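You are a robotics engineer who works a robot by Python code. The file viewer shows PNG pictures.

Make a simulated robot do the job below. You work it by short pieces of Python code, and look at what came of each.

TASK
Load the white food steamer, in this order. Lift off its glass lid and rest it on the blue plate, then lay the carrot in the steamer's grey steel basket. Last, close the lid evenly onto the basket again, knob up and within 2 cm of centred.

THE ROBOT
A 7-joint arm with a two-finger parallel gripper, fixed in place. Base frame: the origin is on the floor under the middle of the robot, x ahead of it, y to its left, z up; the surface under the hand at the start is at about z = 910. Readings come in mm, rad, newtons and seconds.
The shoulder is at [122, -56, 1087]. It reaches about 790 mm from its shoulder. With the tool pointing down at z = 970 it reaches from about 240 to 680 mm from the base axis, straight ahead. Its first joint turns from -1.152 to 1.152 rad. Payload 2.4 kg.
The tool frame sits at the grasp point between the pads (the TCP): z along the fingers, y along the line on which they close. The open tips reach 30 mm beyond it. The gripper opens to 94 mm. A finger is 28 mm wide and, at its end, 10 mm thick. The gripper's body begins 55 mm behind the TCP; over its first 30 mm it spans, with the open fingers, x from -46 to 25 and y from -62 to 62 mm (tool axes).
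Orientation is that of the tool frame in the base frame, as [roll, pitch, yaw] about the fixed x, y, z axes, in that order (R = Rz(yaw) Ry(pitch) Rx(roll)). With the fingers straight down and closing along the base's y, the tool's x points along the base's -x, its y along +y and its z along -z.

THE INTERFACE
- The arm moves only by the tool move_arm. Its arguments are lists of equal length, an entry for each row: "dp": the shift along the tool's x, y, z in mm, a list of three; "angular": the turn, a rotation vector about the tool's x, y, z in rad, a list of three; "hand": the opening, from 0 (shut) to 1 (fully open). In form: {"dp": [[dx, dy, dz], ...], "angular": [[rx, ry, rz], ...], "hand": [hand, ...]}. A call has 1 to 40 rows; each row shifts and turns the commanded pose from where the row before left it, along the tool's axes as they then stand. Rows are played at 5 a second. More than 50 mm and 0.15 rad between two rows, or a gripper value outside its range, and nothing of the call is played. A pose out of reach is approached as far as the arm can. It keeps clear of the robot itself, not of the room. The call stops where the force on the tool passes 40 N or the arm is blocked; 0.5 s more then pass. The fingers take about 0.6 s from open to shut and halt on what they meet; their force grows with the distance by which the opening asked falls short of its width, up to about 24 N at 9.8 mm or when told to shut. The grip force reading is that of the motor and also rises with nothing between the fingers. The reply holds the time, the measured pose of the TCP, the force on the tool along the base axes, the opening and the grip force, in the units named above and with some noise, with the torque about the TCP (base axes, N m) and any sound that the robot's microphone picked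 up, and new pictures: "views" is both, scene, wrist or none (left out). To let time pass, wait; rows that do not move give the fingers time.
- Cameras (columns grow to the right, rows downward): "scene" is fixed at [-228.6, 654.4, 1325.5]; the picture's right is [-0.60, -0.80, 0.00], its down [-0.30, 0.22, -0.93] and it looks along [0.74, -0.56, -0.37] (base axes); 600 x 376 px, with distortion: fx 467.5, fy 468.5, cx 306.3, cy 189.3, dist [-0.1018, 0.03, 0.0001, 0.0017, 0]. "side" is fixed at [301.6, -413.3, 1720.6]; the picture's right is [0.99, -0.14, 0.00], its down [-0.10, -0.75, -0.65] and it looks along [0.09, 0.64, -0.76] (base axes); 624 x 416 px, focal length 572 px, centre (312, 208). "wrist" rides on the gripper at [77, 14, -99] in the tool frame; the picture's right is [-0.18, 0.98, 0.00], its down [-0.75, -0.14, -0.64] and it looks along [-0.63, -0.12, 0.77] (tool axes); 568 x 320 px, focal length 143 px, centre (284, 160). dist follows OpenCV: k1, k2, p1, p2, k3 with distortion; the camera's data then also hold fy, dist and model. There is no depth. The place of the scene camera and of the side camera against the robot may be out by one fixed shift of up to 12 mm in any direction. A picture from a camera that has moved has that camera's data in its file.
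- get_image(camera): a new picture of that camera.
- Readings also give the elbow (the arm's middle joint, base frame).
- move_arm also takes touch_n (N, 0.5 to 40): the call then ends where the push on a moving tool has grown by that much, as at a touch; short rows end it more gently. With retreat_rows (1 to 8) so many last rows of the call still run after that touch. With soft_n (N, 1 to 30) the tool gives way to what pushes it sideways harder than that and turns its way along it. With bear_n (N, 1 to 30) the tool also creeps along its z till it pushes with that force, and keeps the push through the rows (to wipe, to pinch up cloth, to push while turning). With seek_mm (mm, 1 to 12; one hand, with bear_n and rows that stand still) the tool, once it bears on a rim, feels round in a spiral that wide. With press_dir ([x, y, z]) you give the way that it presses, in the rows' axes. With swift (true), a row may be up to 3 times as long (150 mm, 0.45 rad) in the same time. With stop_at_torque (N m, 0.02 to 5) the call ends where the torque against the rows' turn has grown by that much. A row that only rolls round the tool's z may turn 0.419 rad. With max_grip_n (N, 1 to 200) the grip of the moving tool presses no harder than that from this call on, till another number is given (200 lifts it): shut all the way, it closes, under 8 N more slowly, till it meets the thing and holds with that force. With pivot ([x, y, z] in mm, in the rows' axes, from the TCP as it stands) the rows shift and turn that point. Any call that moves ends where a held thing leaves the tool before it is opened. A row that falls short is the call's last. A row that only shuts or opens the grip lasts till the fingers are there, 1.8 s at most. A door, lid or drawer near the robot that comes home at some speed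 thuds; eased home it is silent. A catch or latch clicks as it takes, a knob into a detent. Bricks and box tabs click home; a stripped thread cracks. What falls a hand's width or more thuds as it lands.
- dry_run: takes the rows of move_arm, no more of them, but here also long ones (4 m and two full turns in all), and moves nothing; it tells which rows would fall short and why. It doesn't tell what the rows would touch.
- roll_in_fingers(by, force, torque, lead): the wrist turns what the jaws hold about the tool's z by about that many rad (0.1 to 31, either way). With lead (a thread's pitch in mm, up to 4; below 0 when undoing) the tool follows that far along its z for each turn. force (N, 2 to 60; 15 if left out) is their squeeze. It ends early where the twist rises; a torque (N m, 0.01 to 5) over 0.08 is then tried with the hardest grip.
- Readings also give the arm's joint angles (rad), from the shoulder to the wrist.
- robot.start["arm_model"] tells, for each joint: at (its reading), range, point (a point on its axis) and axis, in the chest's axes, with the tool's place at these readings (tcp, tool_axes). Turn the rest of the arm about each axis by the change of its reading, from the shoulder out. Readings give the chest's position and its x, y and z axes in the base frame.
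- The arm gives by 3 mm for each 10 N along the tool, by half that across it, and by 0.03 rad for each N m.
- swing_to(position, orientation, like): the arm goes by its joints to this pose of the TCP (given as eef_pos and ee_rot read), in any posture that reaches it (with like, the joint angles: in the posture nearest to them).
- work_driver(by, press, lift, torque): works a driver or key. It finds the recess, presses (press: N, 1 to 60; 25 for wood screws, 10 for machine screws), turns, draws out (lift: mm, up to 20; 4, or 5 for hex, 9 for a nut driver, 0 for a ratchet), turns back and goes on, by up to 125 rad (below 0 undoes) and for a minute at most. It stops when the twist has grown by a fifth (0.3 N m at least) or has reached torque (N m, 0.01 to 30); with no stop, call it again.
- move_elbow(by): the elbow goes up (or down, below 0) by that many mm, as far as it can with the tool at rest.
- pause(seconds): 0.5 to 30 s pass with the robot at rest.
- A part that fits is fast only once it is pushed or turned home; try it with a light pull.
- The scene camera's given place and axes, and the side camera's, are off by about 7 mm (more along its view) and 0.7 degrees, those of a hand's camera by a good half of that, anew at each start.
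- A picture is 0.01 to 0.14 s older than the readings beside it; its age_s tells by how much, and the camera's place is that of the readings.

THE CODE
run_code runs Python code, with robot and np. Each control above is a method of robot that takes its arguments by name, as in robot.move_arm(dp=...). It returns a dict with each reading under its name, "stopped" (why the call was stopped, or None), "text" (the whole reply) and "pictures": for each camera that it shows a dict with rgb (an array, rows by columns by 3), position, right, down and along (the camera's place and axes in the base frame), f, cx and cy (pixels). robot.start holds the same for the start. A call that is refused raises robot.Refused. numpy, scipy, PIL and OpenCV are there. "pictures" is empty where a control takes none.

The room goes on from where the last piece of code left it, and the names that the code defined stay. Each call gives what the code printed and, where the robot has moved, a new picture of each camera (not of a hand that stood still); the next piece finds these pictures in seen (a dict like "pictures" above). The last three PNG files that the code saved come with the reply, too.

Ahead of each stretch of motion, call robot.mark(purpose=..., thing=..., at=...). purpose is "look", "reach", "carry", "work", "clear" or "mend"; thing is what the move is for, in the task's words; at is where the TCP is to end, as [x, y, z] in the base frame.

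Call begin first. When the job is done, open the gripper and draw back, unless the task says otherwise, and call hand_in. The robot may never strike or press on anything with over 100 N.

Request:
begin()

```text
The code runs in /workdir/runs/start0.
time: 0.0
eef_pos: [313.1, 125.2, 1254.4]
ee_rot: [3.141, 0.0, 3.141]
force: [-0.6, -0.1, 0.0]
ft_torque: [0.04, -0.01, -0.05]
grip_width: 94.2
grasp_force: 0.0
joint angles: [0.428, -1.185, -0.099, 1.621, 0.0, 1.62, 0.757]
elbow: [121.4, -59.1, 1410.0]
chest position: [0.5, -0.1, 1121.0]
chest axes: [[1.0, -0.0002, 0.0], [0.0002, 1.0, 0.0], [0.0, 0.0, 1.0]]
at 0 s; pictures: scene, wrist, side
```

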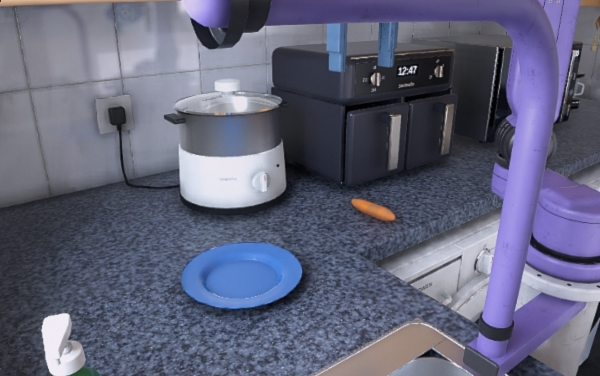

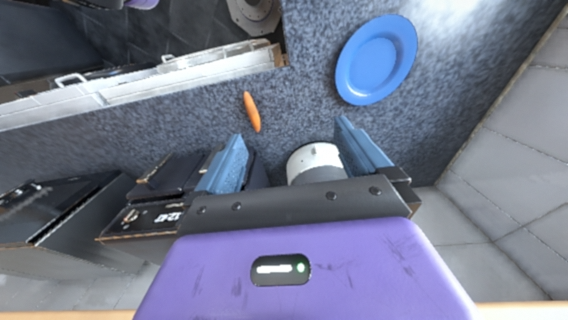

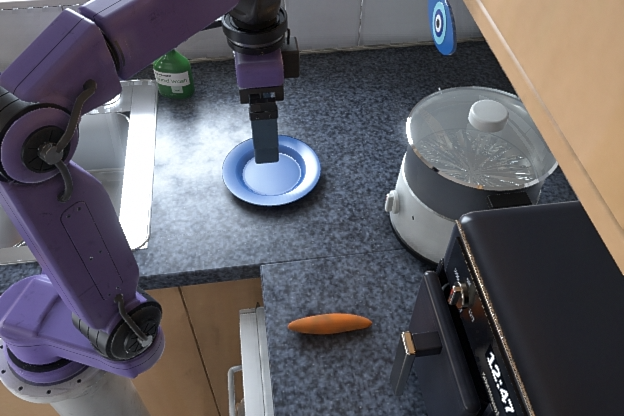

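```python
from PIL import Image
import cv2, json
s=robot.start
print(s.keys())
print(s['arm_model'])
for k,p in s['pictures'].items():
    print(k,{a:(b if a!='rgb' else b.shape) for a,b in p.items()})
def crop(p,box,sc,name):
    im=Image.fromarray(p['rgb']).crop(box)
    im=im.resize((im.width*sc,im.height*sc),Image.BICUBIC)
    im.save(name)
P=s['pictures']
crop(P['scene'],(150,60,310,230),6,'a.png')
crop(P['side'],(370,60,580,280),5,'b.png')
crop(P['wrist'],(220,0,440,200),5,'c.png')
```

```text
dict_keys(['stopped', 'text', 'time', 'eef_pos', 'ee_rot', 'force', 'ft_torque', 'grip_width', 'grasp_force', 'joint angles', 'elbow', 'chest position', 'chest axes', 'pictures', 'arm_model'])
{'at': [0.4283, -1.18473, -0.10036, 1.62193, 0.0, 1.62001, 0.7566], 'range': [[-1.11701, 1.11701], [-2.25147, 2.25147], [-1.46608, 2.05949], [0.03491, 2.56563], [-2.86234, 2.86234], [-2.00713, 2.00713], [-3.00197, 3.00197]], 'point': [[0.0, 0.0, -113.0], [121.9, -55.7, -33.0], [121.9, -55.7, 0.0], [119.9, -57.6, 292.4], [181.4, 0.5, 323.1], [314.2, 125.8, 332.1], [314.2, 125.8, 269.1]], 'axis': [[0.0, 0.0, -1.0], [0.0, 0.0, -1.0], [-0.6863, 0.7273, 0.0], [-0.6863, 0.7273, 0.0], [0.7264, 0.6855, 0.0491], [-0.6863, 0.7273, -0.0001], [-0.0001, -0.0002, -1.0]], 'slides': [False, False, False, False, False, False, False], 'tcp': [314.2, 125.8, 134.1], 'tool_axes': [[-1.0, 0.0002, 0.0001], [0.0002, 1.0, -0.0002], [-0.0001, -0.0002, -1.0]]}
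scene {'position': array([-228.6,  654.4, 1325.5]), 'right': array([-0.6031, -0.7977,  0.    ]), 'down': array([-0.2974,  0.2249, -0.9279]), 'along': array([ 0.7401, -0.5596, -0.3729]), 'f': 467.5, 'cx': 306.3, 'cy': 189.3, 'fy': 468.5, 'dist': array([-1.018e-01,  3.000e-02,  1.000e-04,  1.700e-03,  0.000e+00]), 'model': 'radial', 'age_s': 0.128, 'rgb': (376, 600, 3)}
wrist {'position': array([ 236.5,  140.6, 1355.4]), 'right': array([ 1.848e-01,  9.827e-01, -4.000e-04]), 'down': array([ 0.753 , -0.1413,  0.6427]), 'along': array([ 0.6315, -0.1191, -0.7661]), 'f': 143.0, 'cx': 284.0, 'cy': 160.0, 'age_s': 0.115, 'rgb': (320, 568, 3)}
side {'position': array([ 301.6, -413.3, 1720.6]), 'right': array([ 0.9907, -0.1362,  0.    ]), 'down': array([-0.1037, -0.7545, -0.648 ]), 'along': array([ 0.0883,  0.642 , -0.7616]), 'f': 571.5, 'cx': 312.0, 'cy': 208.0, 'age_s': 0.109, 'rgb': (416, 624, 3)}
at 0 s; pictures: a.png, b.png, c.png
```

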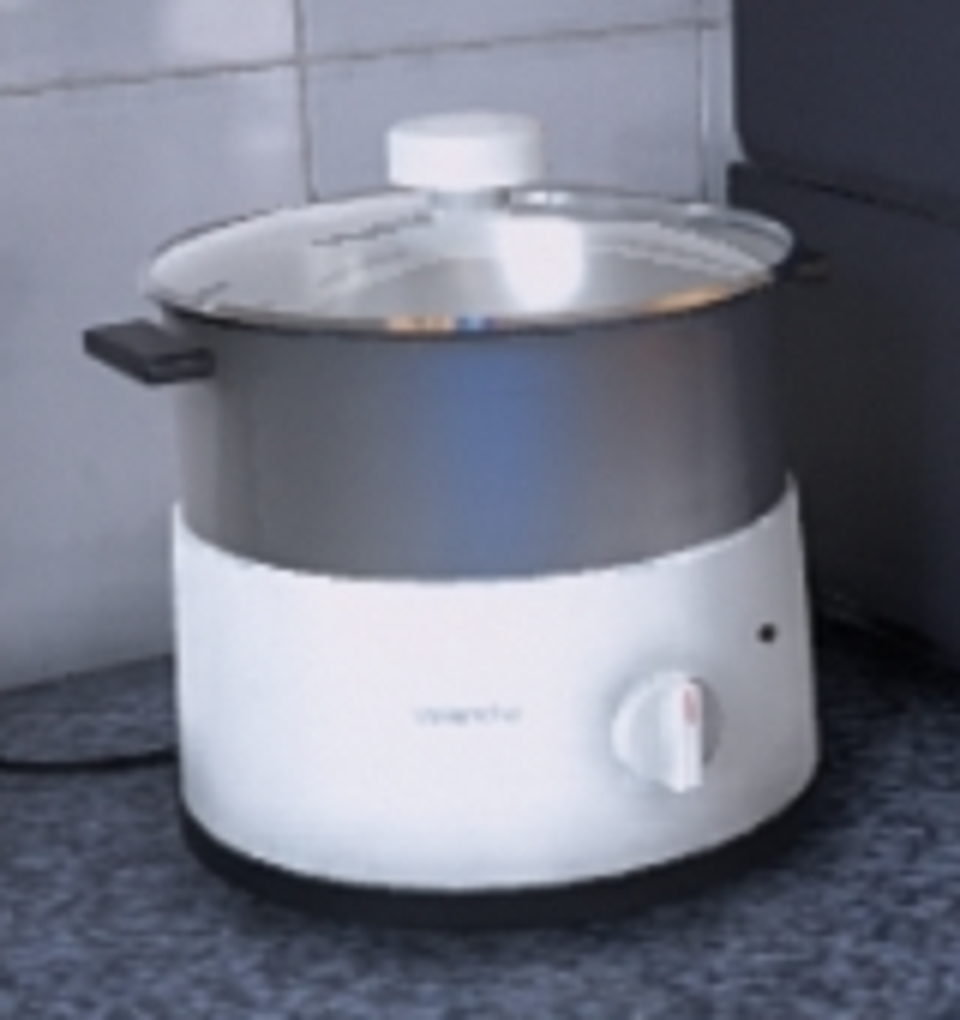

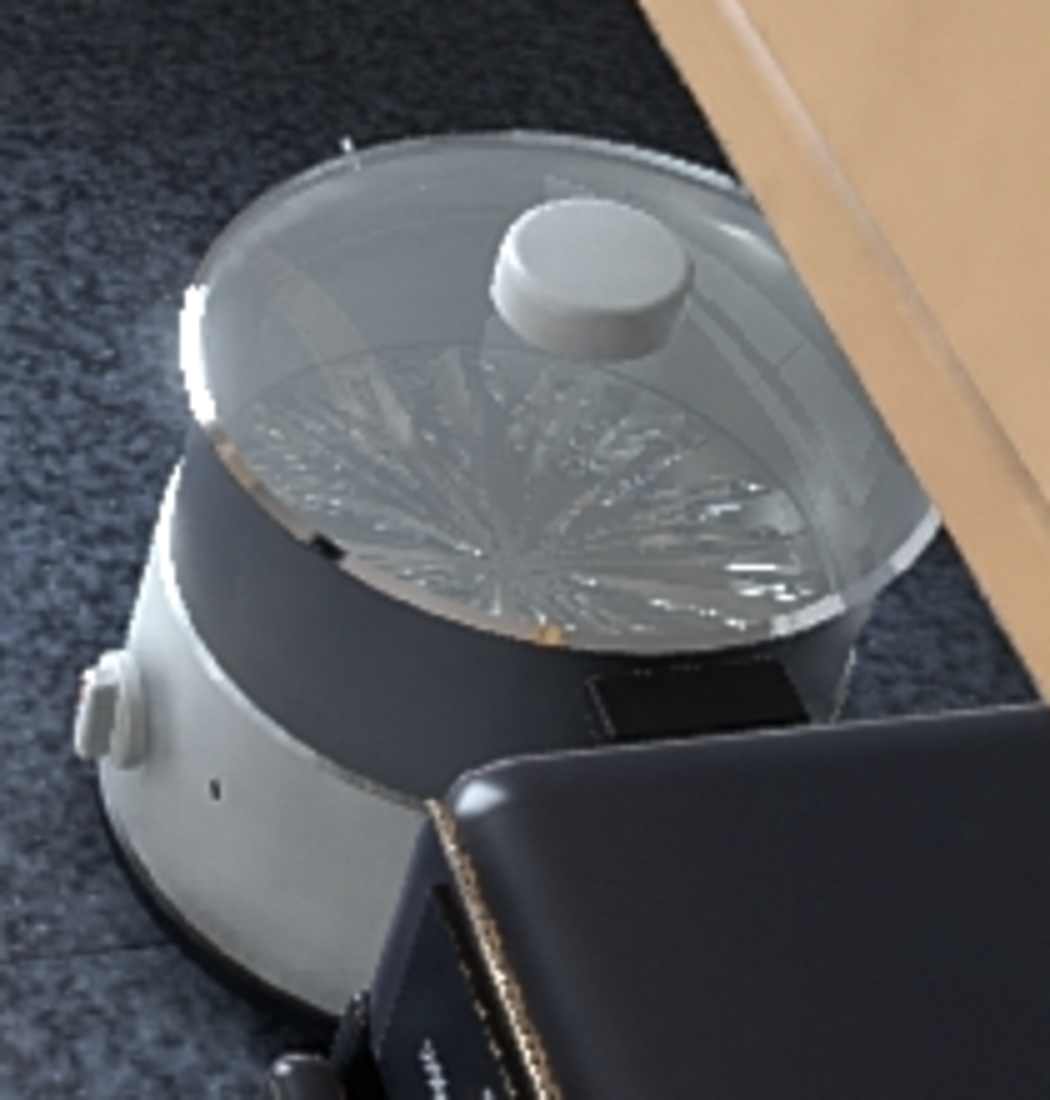

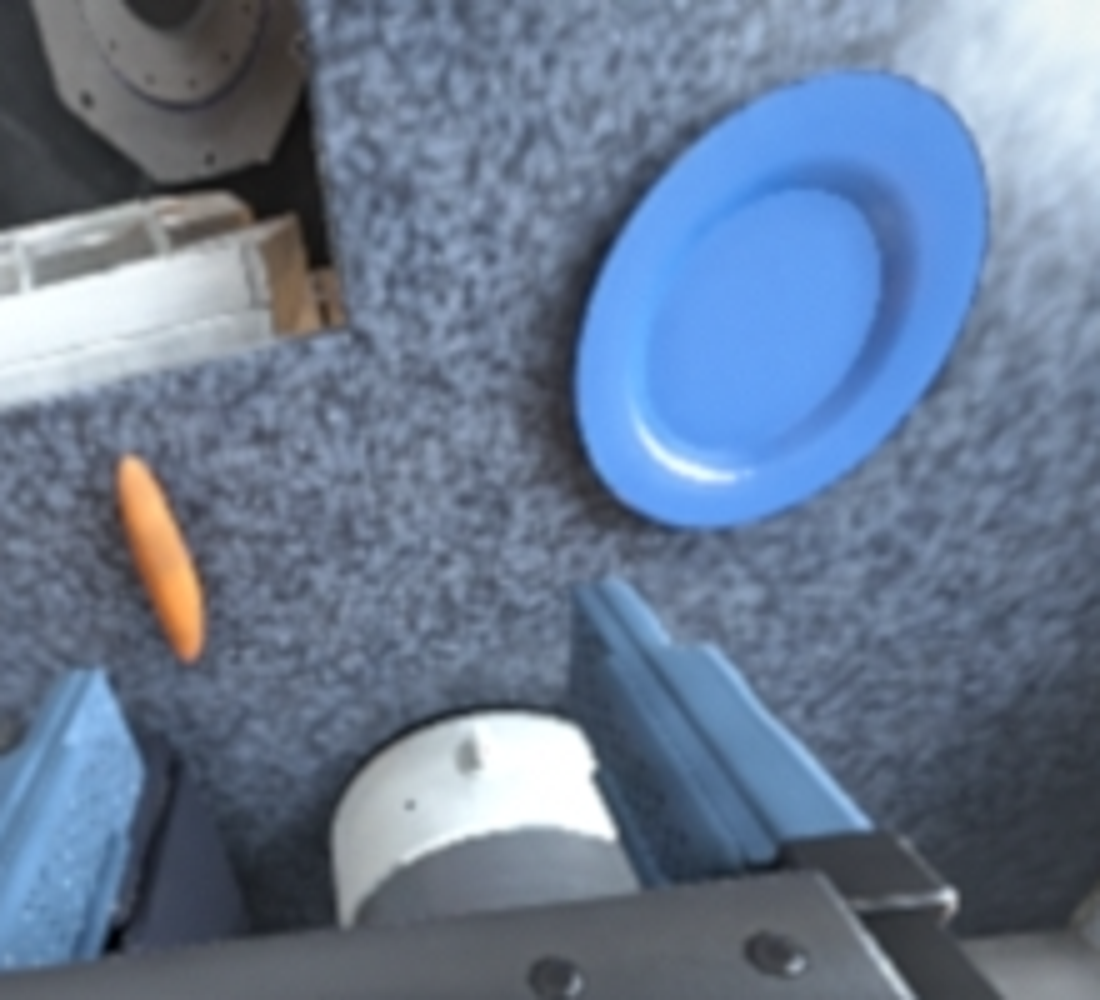

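```python
from scipy.optimize import least_squares
from scipy.spatial.transform import Rotation as Rot
def ray(p,u,v):
    if 'dist' in p and p['dist'] is not None:
        K=np.array([[p['f'],0,p['cx']],[0,p.get('fy',p['f']),p['cy']],[0,0,1]])
        x,y=cv2.undistortPoints(np.array([[[u,v]]],float),K,np.array(p['dist'])).ravel()
    else:
        x,y=(u-p['cx'])/p['f'],(v-p['cy'])/p['f']
    d=np.array(p['along'])+x*np.array(p['right'])+y*np.array(p['down'])
    return np.array(p['position'],float),d/np.linalg.norm(d)
def proj(p,X):
    X=np.atleast_2d(X)-np.array(p['position'])
    z=X@np.array(p['along']);x=X@np.array(p['right'])/z;y=X@np.array(p['down'])/z
    if 'dist' in p and p['dist'] is not None:
        k1,k2,p1,p2,k3=p['dist'];r=x*x+y*y;g=1+k1*r+k2*r*r+k3*r**3
        x,y=x*g+2*p1*x*y+p2*(r+2*x*x),y*g+p1*(r+2*y*y)+2*p2*x*y
    return np.c_[p['cx']+p['f']*x,p['cy']+p.get('fy',p['f'])*y]
def onz(p,u,v,z):
    o,d=ray(p,u,v);return o+d*(z-o[2])/d[2]
def tri(*obs):
    A=np.zeros((3,3));b=np.zeros(3);rs=[ray(*o) for o in obs]
    for o,d in rs:
        M=np.eye(3)-np.outer(d,d);A+=M;b+=M@o
    X=np.linalg.solve(A,b)
    return X,[round(float(np.linalg.norm(np.cross(X-o,d))),1) for o,d in rs]
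np.set_printoptions(precision=3,suppress=True)
sc,sd,wr=P['scene'],P['side'],P['wrist']
print('knob top',tri((sc,150+466/6,60+128/6),(sd,370+594/5,60+257/5)))
print('dial',tri((sc,150+690/6,60+735/6),(sd,370+88/5,60+712/5),(wr,220+470/5,750/5)))
print('led',tri((sc,150+767/6,60+633/6),(sd,370+215/5,60+790/5),(wr,220+410/5,804/5)))
crop(sc,(160,180,420,320),5,'a.png')
crop(sd,(200,110,400,350),5,'b.png')
crop(sc,(300,0,420,90),8,'c.png')
```

```text
knob top (array([ 647.289,  196.505, 1174.287]), [0.3, 0.3])
dial (array([514.943, 191.098, 991.192]), [4.1, 4.3, 6.9])
led (array([ 541.888,  144.077, 1006.777]), [2.2, 1.4, 3.6])
at 0 s; pictures: a.png, b.png, c.png
```

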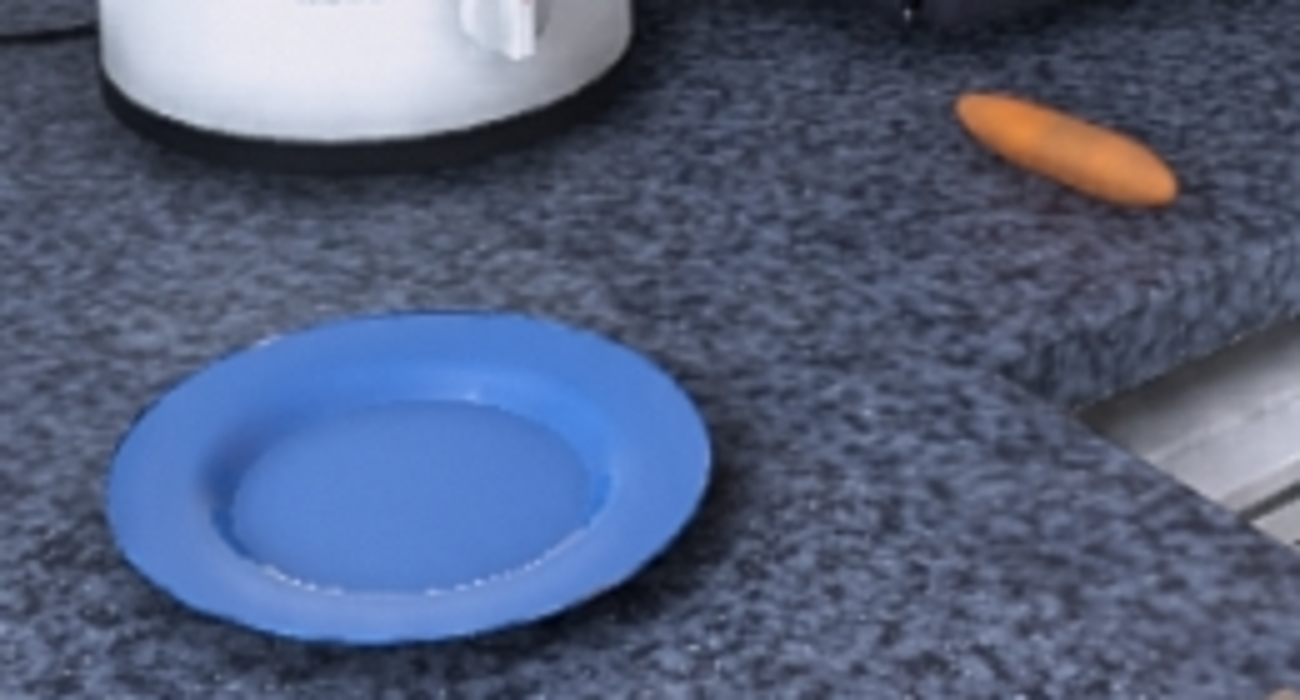

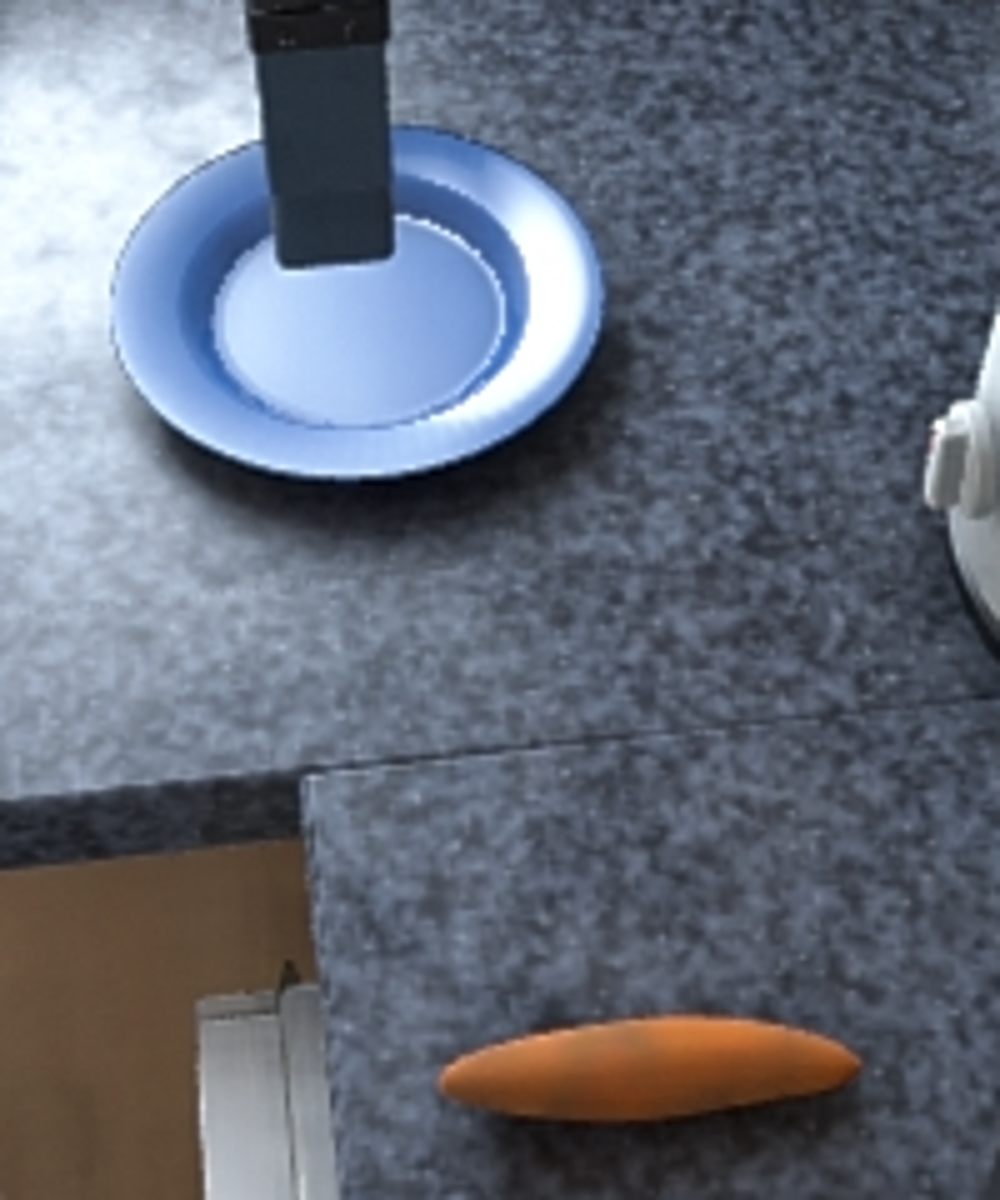

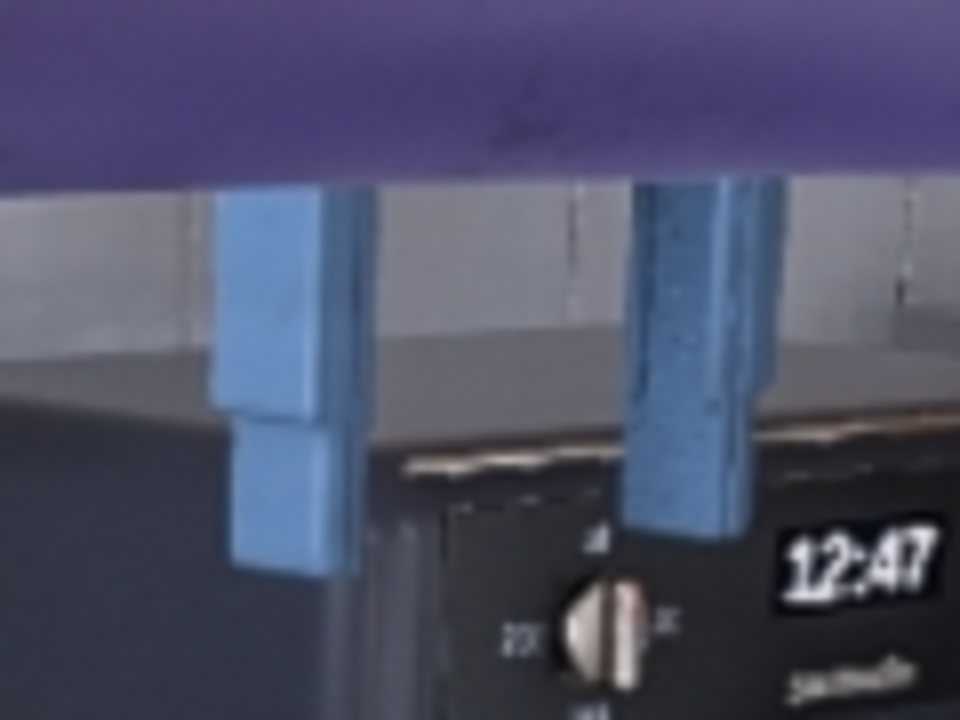

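```python
def C(box,scl,pts): return [(box[0]+x/scl,box[1]+y/scl) for x,y in pts]
def fitcircle(obs,x0,fixz=None):
    def res(q):
        z=q[2] if fixz is None else fixz
        r=[]
        for p,pts in obs:
            th=np.linspace(0,2*np.pi,1440)
            uv=proj(p,np.c_[q[0]+q[3]*np.cos(th),q[1]+q[3]*np.sin(th),np.full_like(th,z)]).astype(np.float32)
            for u,v in pts:
                r.append(cv2.pointPolygonTest(uv.reshape(-1,1,2),(float(u),float(v)),True))
        return r
    o=least_squares(res,x0,diff_step=1e-4)
    return o.x,np.std(o.fun)
pl_sc=C((160,180),5,[(105,500),(140,410),(260,343),(430,310),(600,335),(690,400),(714,460),(670,555),(540,622),(380,644),(220,620),(130,560)])
pl_sd=C((200,110),5,[(110,310),(150,210),(250,142),(420,126),(530,170),(605,290),(570,380),(470,455),(340,480),(220,455),(140,390)])
pl_wr=C((220,0),5,[(577,380),(610,260),(700,140),(850,70),(950,110),(988,210),(950,350),(850,470),(710,529),(620,500)])
print('plate all',fitcircle([(sc,pl_sc),(sd,pl_sd),(wr,pl_wr)],[330,350,930,90]))
print('plate sc sd',fitcircle([(sc,pl_sc),(sd,pl_sd)],[330,350,930,90]))
for n,o in (('sc',(sc,pl_sc)),('sd',(sd,pl_sd)),('wr',(wr,pl_wr))): print(n,fitcircle([o],[330,350,930,90],930))
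lid_sc=C((150,60),6,[(143,280),(200,232),(300,203),(620,192),(740,210),(795,245),(750,290),(640,320),(470,335),(300,330),(190,312)])
lid_sd=C((370,60),5,[(182,330),(230,222),(350,150),(510,130),(680,158),(205,425),(280,530),(400,605),(550,650),(700,652),(830,618),(920,555)])
print('lid',fitcircle([(sc,lid_sc),(sd,lid_sd)],[647,196,1130,110]))
print('carrot near',tri((sc,160+1178/5,180+190/5),(sd,200+438/5,110+1083/5),(wr,220+128/5,455/5)))
print('carrot far',tri((sc,160+957/5,180+103/5),(sd,200+862/5,110+1066/5),(wr,220+192/5,661/5)))
print('corner',tri((sc,160+1000/5,180+372/5),(sd,200+305/5,110+772/5),(wr,220+347/5,328/5)))
print('corner',onz(sc,160+1000/5,180+372/5,910),onz(sd,200+305/5,110+772/5,910),onz(wr,220+347/5,328/5,910))
T=np.array(s['eef_pos'])
pts=np.array([T+[dx,dy,-30] for dy in(57,47,-47,-57) for dx in(14,-14)])
print((proj(sc,pts)-[300,0])*8)
print((proj(sd,pts)-[200,110])*5)
print((proj(wr,pts)-[220,0])*5)
crop(sc,(0,0,600,376),2,'a.png');crop(sd,(0,0,624,416),2,'b.png');crop(wr,(0,0,568,320),3,'c.png')
```

```text
plate all (array([330.589, 355.452, 935.019,  94.407]), np.float64(1.280612656977172))
plate sc sd (array([329.147, 357.488, 936.587,  94.821]), np.float64(0.4812192851007446))
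sc (array([338.619, 352.381, 930.   ,  96.627]), np.float64(0.5783651262453724))
sd (array([329.427, 363.914, 929.998,  95.374]), np.float64(0.30667402563841334))
wr (array([330.719, 352.651, 930.028,  94.565]), np.float64(0.2392654951501748))
lid (array([ 648.8  ,  195.83 , 1129.885,  116.962]), np.float64(0.7079652711180989))
carrot near (array([322.85 ,  17.846, 934.066]), [0.7, 0.2, 0.9])
carrot far (array([456.05 ,  11.813, 923.532]), [1.6, 0.7, 1.0])
corner (array([288.999, 147.122, 916.168]), [3.1, 4.4, 2.4])
corner [291.983 141.352 910.   ] [291.444 155.897 910.   ] [289.404 144.823 910.   ]
[[267.209 586.811]
 [364.296 603.884]
 [306.737 582.526]
 [404.186 599.383]
 [649.25  546.252]
 [748.767 561.333]
 [682.824 542.778]
 [782.441 557.694]]
[[350.713   1.257]
 [245.734  10.585]
 [354.083  25.624]
 [248.221  35.11 ]
 [388.807 276.649]
 [273.853 287.857]
 [392.859 305.94 ]
 [276.845 317.358]]
[[590.204 697.635]
 [598.193 572.502]
 [542.429 704.996]
 [544.143 581.914]
 [127.063 768.997]
 [ 78.794 662.949]
 [ 86.168 775.298]
 [ 33.417 670.851]]
at 0 s; pictures: a.png, b.png, c.png
```

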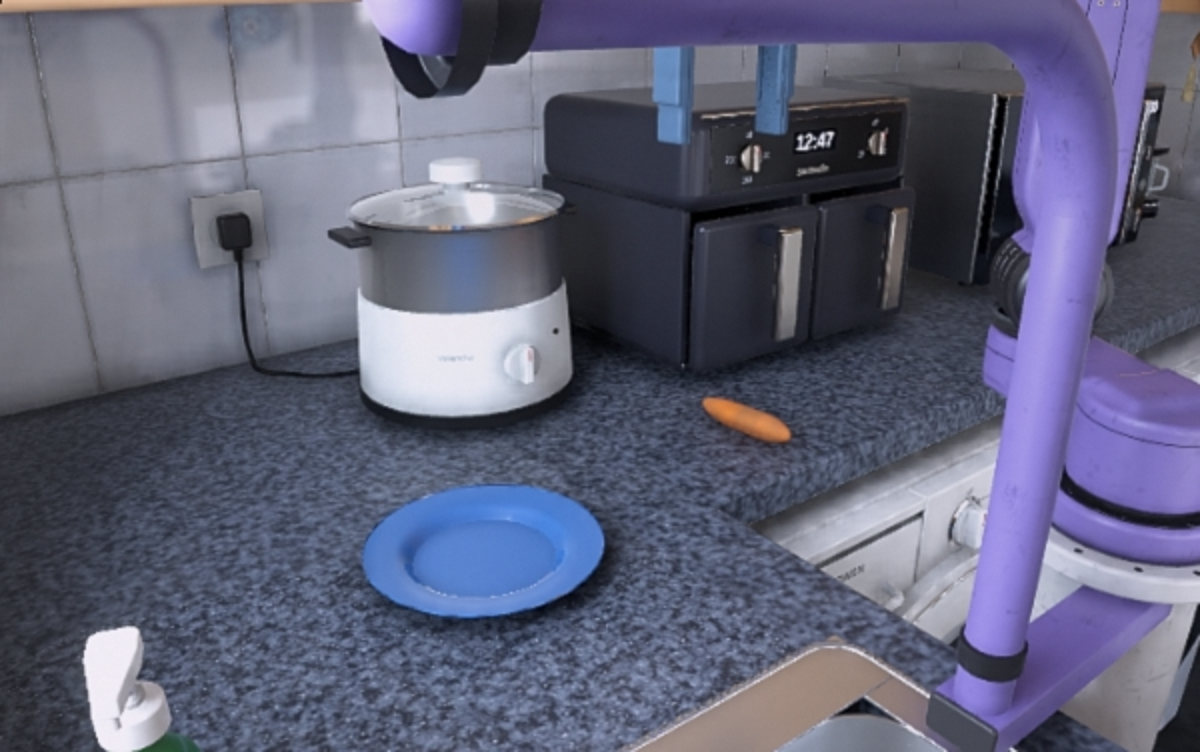

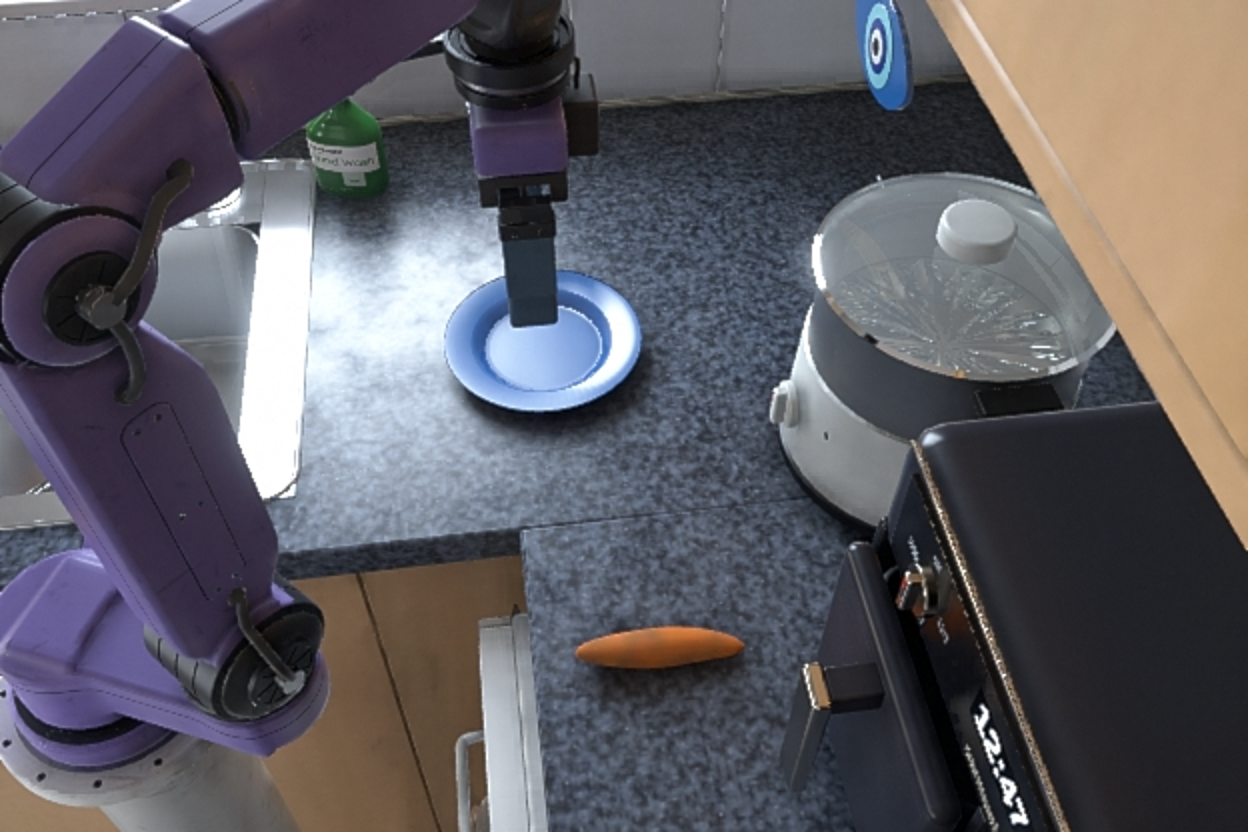

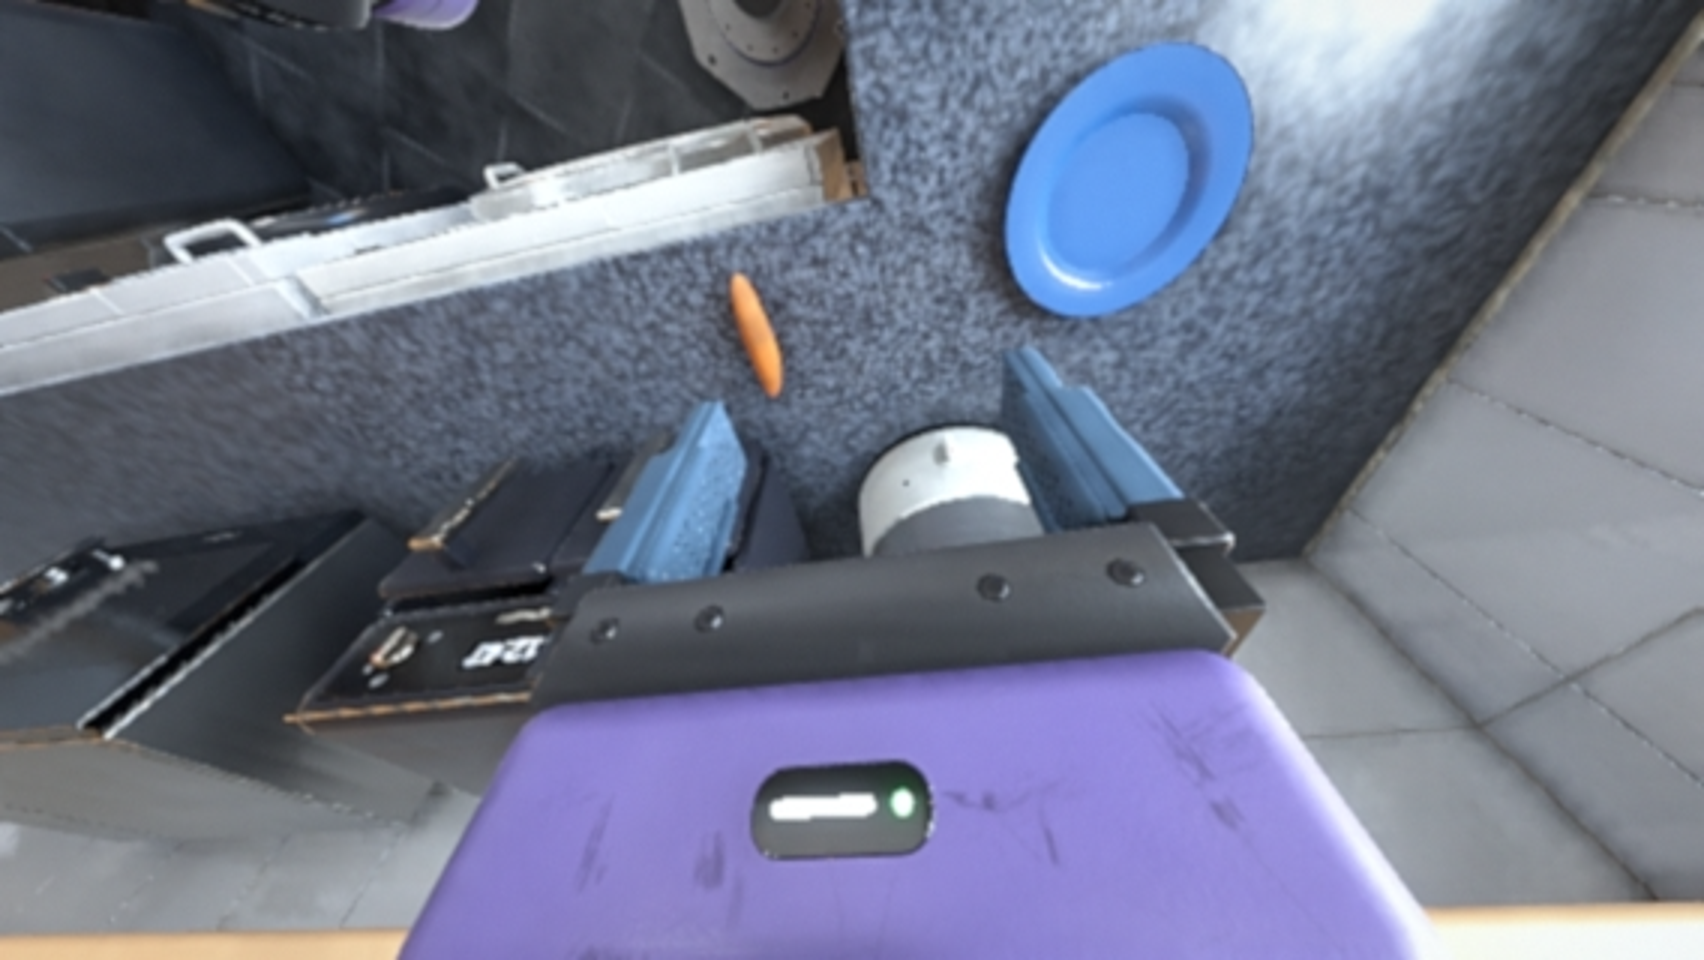

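```python
def onx(p,u,v,x):
    o,d=ray(p,u,v);return o+d*(x-o[0])/d[0]
def ony(p,u,v,y):
    o,d=ray(p,u,v);return o+d*(y-o[1])/d[1]
print('wall',onz(sc,0,416/2,910),onz(sc,100/2,393/2,910),onz(sc,340/2,340/2,910),onz(wr,1303/3,556/3,910))
wx=900
print('cab rear',onx(wr,5/3,937/3,wx),onx(wr,400/3,930/3,wx),onx(wr,1430/3,910/3,wx),onx(wr,1700/3,904/3,wx))
print('cab scene',onx(sc,2/2,11/2,wx),onx(sc,200/2,5/2,wx),onx(sc,340/2,2/2,wx))
for z in (1320,1350,1400,1450):
    print(z,'cab front',onz(sd,925/2,0,z),onz(sd,1160/2,400/2,z),onz(sd,1247/2,547/2,z))
for x in (520,550,580,600,620):
    print('charm',onx(sd,897/2,110/2,x),onx(sd,877/2,47/2,x))
for z in (900,950,1000):
    print('mast',onz(sc,985/2,700/2,z))
print('fryer top corner',tri((sc,700/2,117/2),(sd,917/2,442/2),(wr,548/3,706/3)))
print('fryer handle',tri((sc,790/2,232/2),(sd,815/2,685/2)))
crop(sc,(0,0,300,70),5,'a.png');crop(sd,(380,0,520,100),8,'b.png');crop(sd,(180,0,340,180),6,'c.png')
```

```text
wall [923.673 651.35  910.   ] [926.092 542.891 910.   ] [927.504 239.298 910.   ] [891.076 747.26  910.   ]
cab rear [  900.    -1231.255  1305.325] [ 900.    -564.036 1305.898] [ 900.     572.027 1305.72 ] [ 900.     782.272 1305.216]
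cab scene [ 900.     566.136 1336.809] [ 900.     370.273 1336.358] [ 900.     207.345 1336.142]
1320 cab front [ 596.425  257.776 1320.   ] [ 596.692  -99.917 1320.   ] [ 597.019 -182.636 1320.   ]
1350 cab front [ 574.346  207.52  1350.   ] [ 574.593 -123.385 1350.   ] [ 574.895 -199.91  1350.   ]
1400 cab front [ 537.548  123.762 1400.   ] [ 537.762 -162.5   1400.   ] [ 538.023 -228.7   1400.   ]
1450 cab front [ 500.75    40.003 1450.   ] [ 500.931 -201.614 1450.   ] [ 501.151 -257.49  1450.   ]
charm [ 520.      89.196 1356.408] [ 520.     134.47  1366.872]
charm [ 550.     158.22  1306.382] [ 550.     209.713 1318.283]
charm [ 580.     227.244 1256.356] [ 580.     284.956 1269.694]
charm [ 600.     273.26  1223.005] [ 600.     335.119 1237.301]
charm [ 620.     319.276 1189.654] [ 620.     385.281 1204.909]
mast [  8.15  164.067 900.   ]
mast [-19.67  221.686 950.   ]
mast [ -47.491  279.304 1000.   ]
fryer top corner (array([ 502.414,  -58.277, 1234.185]), [39.6, 14.4, 47.0])
fryer handle (array([ 459.054, -110.197, 1093.268]), [0.0, 0.0])
at 0 s; pictures: a.png, b.png, c.png
```

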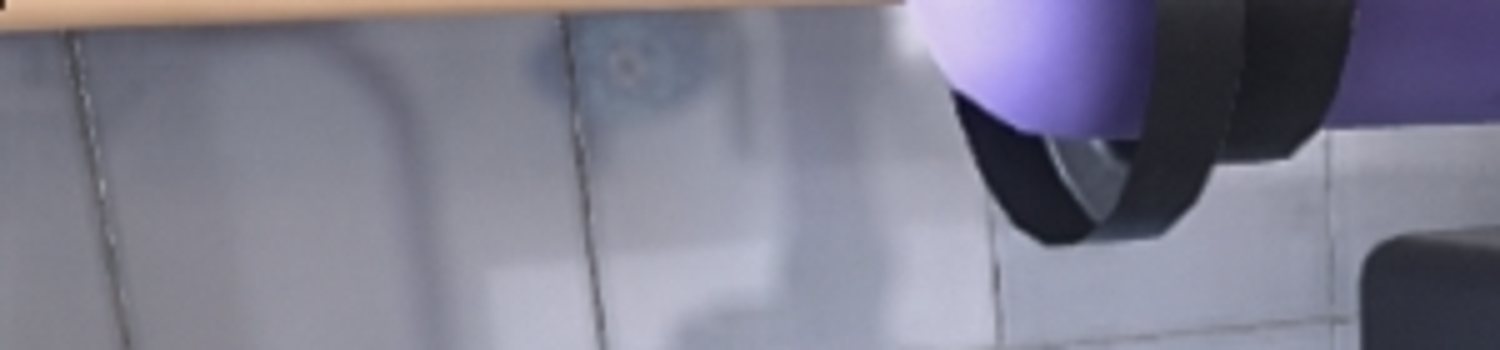

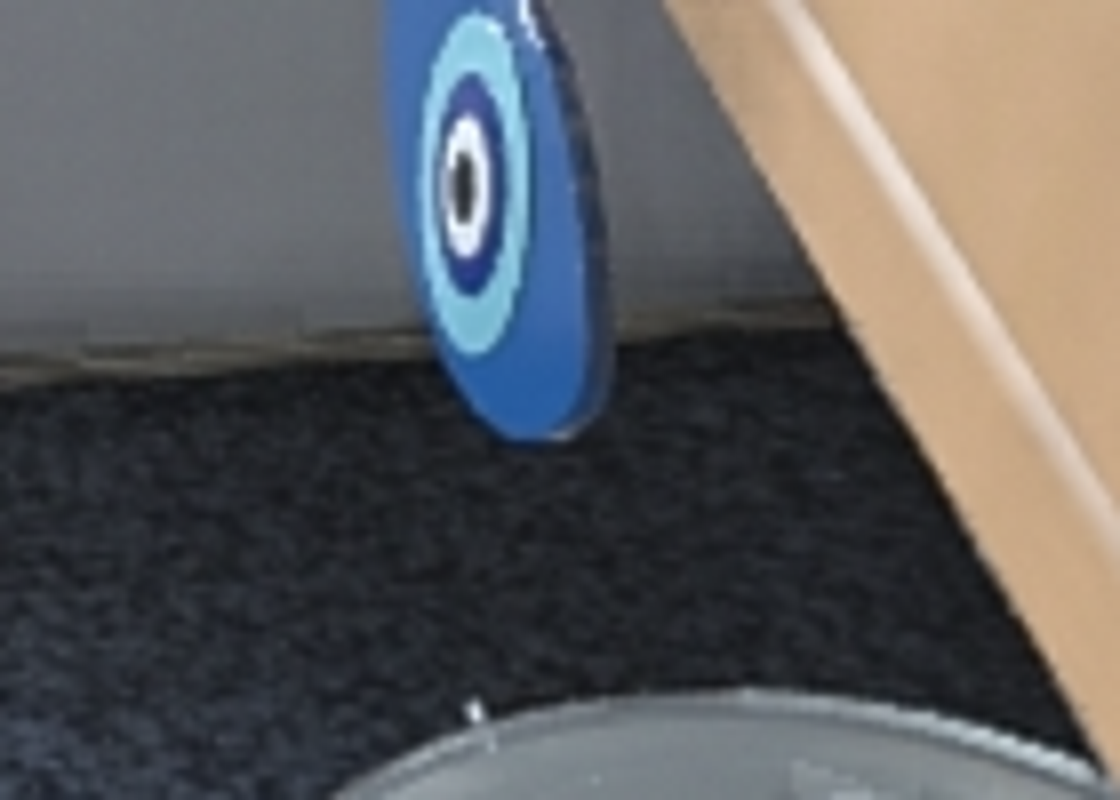

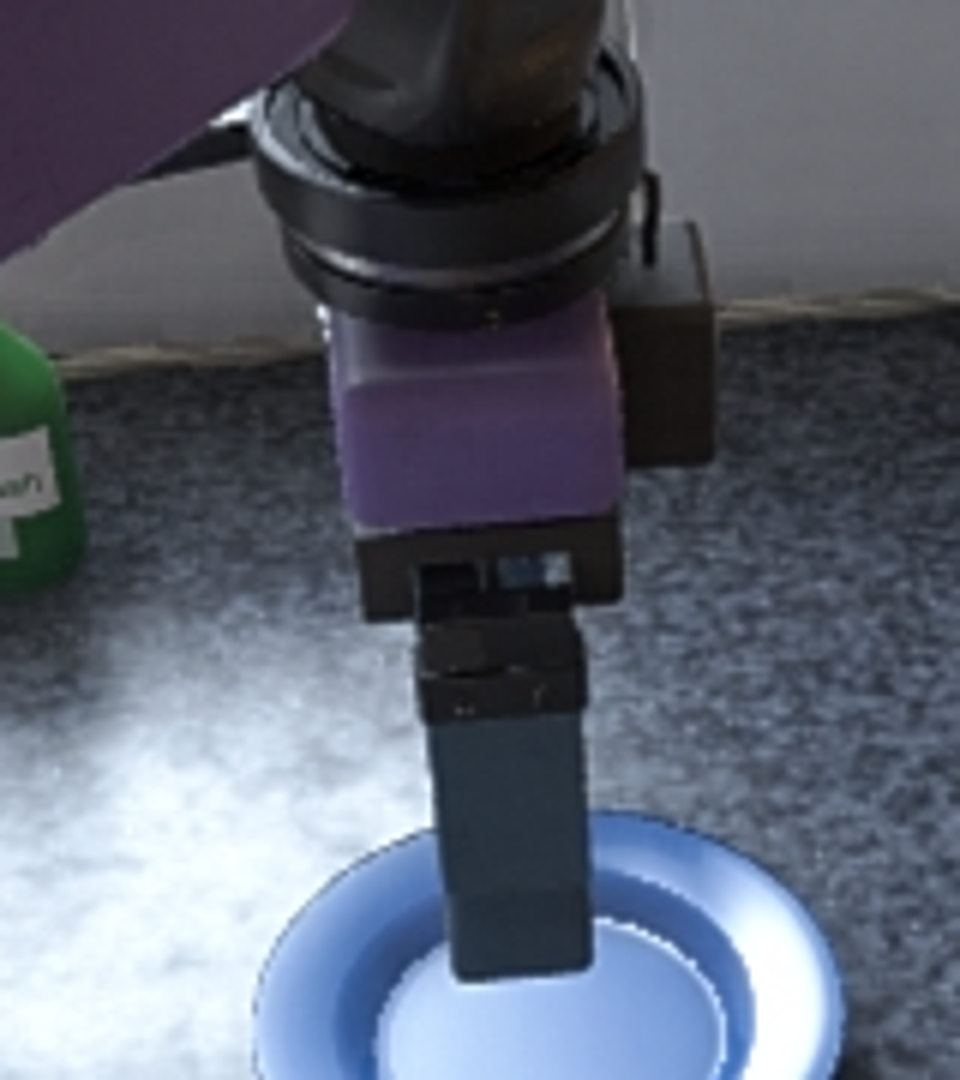

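```python
def avg(cam,n=8):
    ps=[robot.get_image(camera=cam) for i in range(n)]
    ps=[(q['pictures'][cam] if 'pictures' in q else q) for q in ps]
    p=dict(ps[-1]);p['rgb']=np.mean([q['rgb'] for q in ps],0).round().astype(np.uint8);return p
sc0,sd0,wr0=avg('scene'),avg('side'),avg('wrist')
for wx in (890,910,925):
    m=dict(sc);M=np.array([-1,1,1.])
    m['position']=sc['position']*M+[2*wx,0,0]
    for k in('right','down','along'):m[k]=sc[k]*M
    print(wx,tri((m,627/5,66/5),(sd,380+465/8,187/8)))
print('fryer top corner',tri((sc,700/2,117/2),(sd,917/2,442/2)))
print('fryer foot',onz(sc,686/2,374/2,910))
crop(sc0,(90,0,300,70),7,'a.png');crop(sd0,(380,0,624,260),4,'b.png');crop(wr0,(0,220,568,320),3,'c.png')
```

```text
890 (array([ 554.521,  220.446, 1309.389]), [1.9, 1.9])
910 (array([ 551.92 ,  210.051, 1311.796]), [5.6, 5.6])
925 (array([ 549.969,  202.255, 1313.601]), [8.3, 8.3])
fryer top corner (array([ 522.76 ,  -29.582, 1215.978]), [0.3, 0.3])
fryer foot [554.481 -48.745 910.   ]
at 0 s; pictures: a.png, b.png, c.png
```

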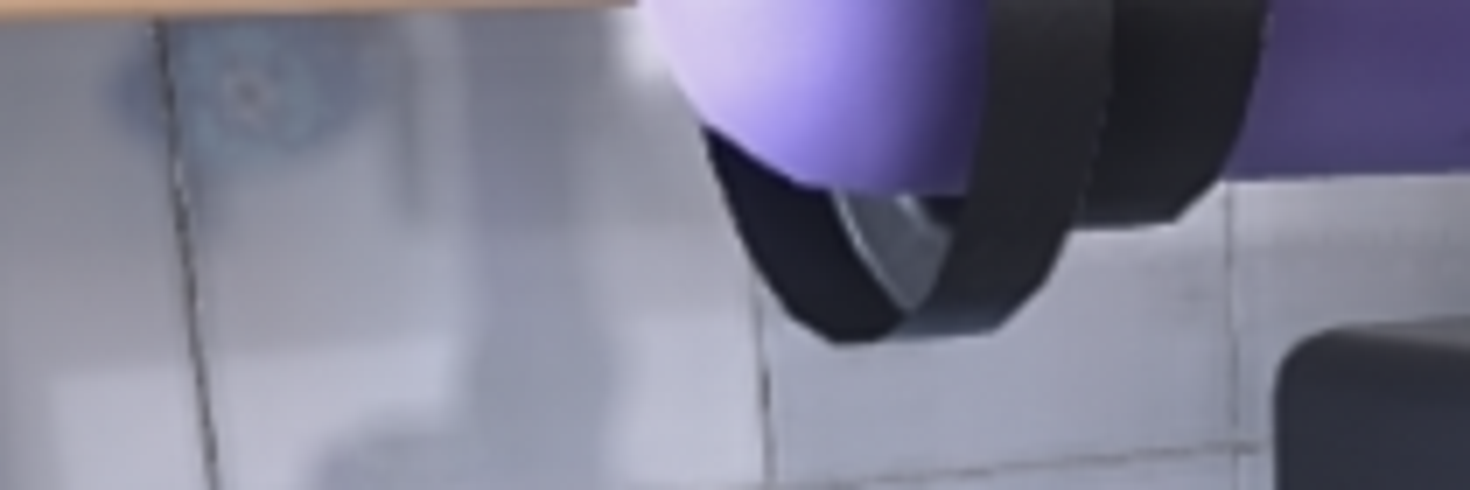

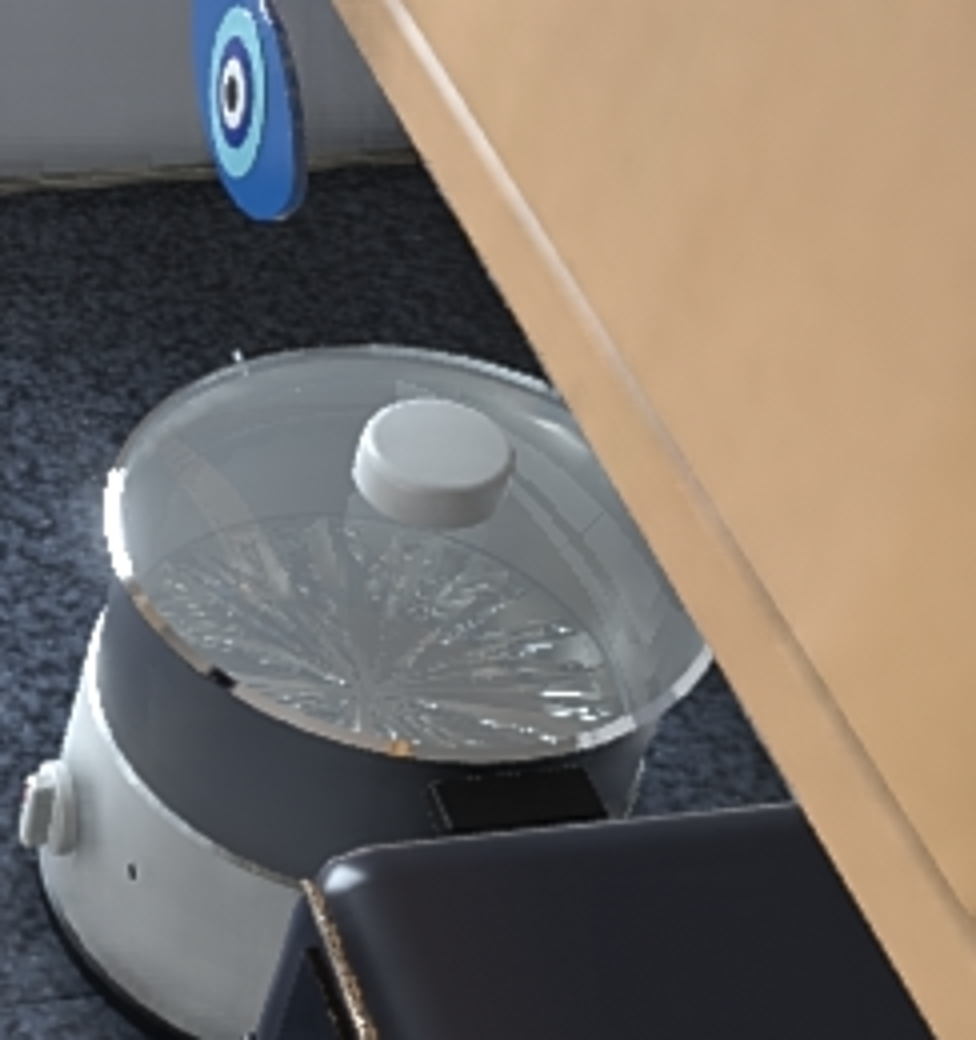

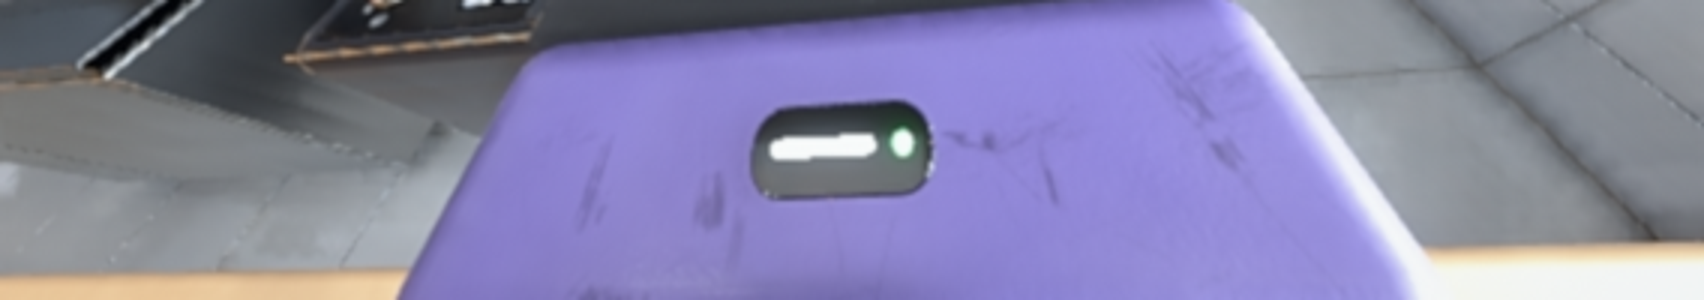

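```python
pts=C((380,0),8,[(383,20),(390,130),(410,250),(450,370),(500,436),(545,440),(580,400),(588,320),(575,190),(545,70),(520,5)])
for x in (545,555,565):
    Q=np.array([onx(sd,u,v,x) for u,v in pts])
    o=least_squares(lambda q:np.hypot(Q[:,1]-q[0],Q[:,2]-q[1])-q[2],[220,1310,40])
    th=np.linspace(0,2*np.pi,13)
    print(x,o.x,o.fun.std())
    print(proj(sc,np.c_[np.full(13,x),o.x[0]+o.x[2]*np.cos(th),o.x[1]+o.x[2]*np.sin(th)])[6:].round().T)
def overlay(p,box,scl,curves,name):
    im=np.array(Image.fromarray(p['rgb']).crop(box).resize(((box[2]-box[0])*scl,(box[3]-box[1])*scl),Image.BICUBIC))
    cols=[(255,0,0),(0,255,0),(255,255,0),(0,255,255),(255,0,255)]
    for i,c in enumerate(curves):
        uv=(proj(p,c)-box[:2])*scl
        for u,v in uv: cv2.circle(im,(int(u),int(v)),1,cols[i%5],-1)
    Image.fromarray(im).save(name)
def circ(x,y,z,r,n=90):
    th=np.linspace(0,2*np.pi,n);return np.c_[x+r*np.cos(th),y+r*np.sin(th),np.full(n,z)]
cs=[circ(648,196,1130,117),circ(648,196,1174,27,40),circ(648,196,1155,27,40),circ(648,196,1043,110),circ(648,196,915,118)]
overlay(sc0,(150,60,310,230),6,cs,'a.png');overlay(sd0,(370,60,580,280),5,cs,'b.png')
crop(sc0,(200,70,260,125),16,'c.png')
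```

```text
545 [ 191.195 1328.746   42.14 ] 8.34828469067036
[[272. 270. 263. 254. 243. 236. 232.]
 [  2.  14.  23.  27.  24.  15.   3.]]
555 [ 216.03  1312.647   43.871] 8.691270914568477
[[259. 257. 250. 239. 229. 220. 217.]
 [ 12.  24.  33.  37.  34.  25.  12.]]
565 [ 240.865 1296.548   45.602] 9.034257138350926
[[246. 244. 236. 225. 214. 205. 201.]
 [ 21.  34.  43.  47.  45.  36.  22.]]
at 0 s; pictures: a.png, b.png, c.png
```

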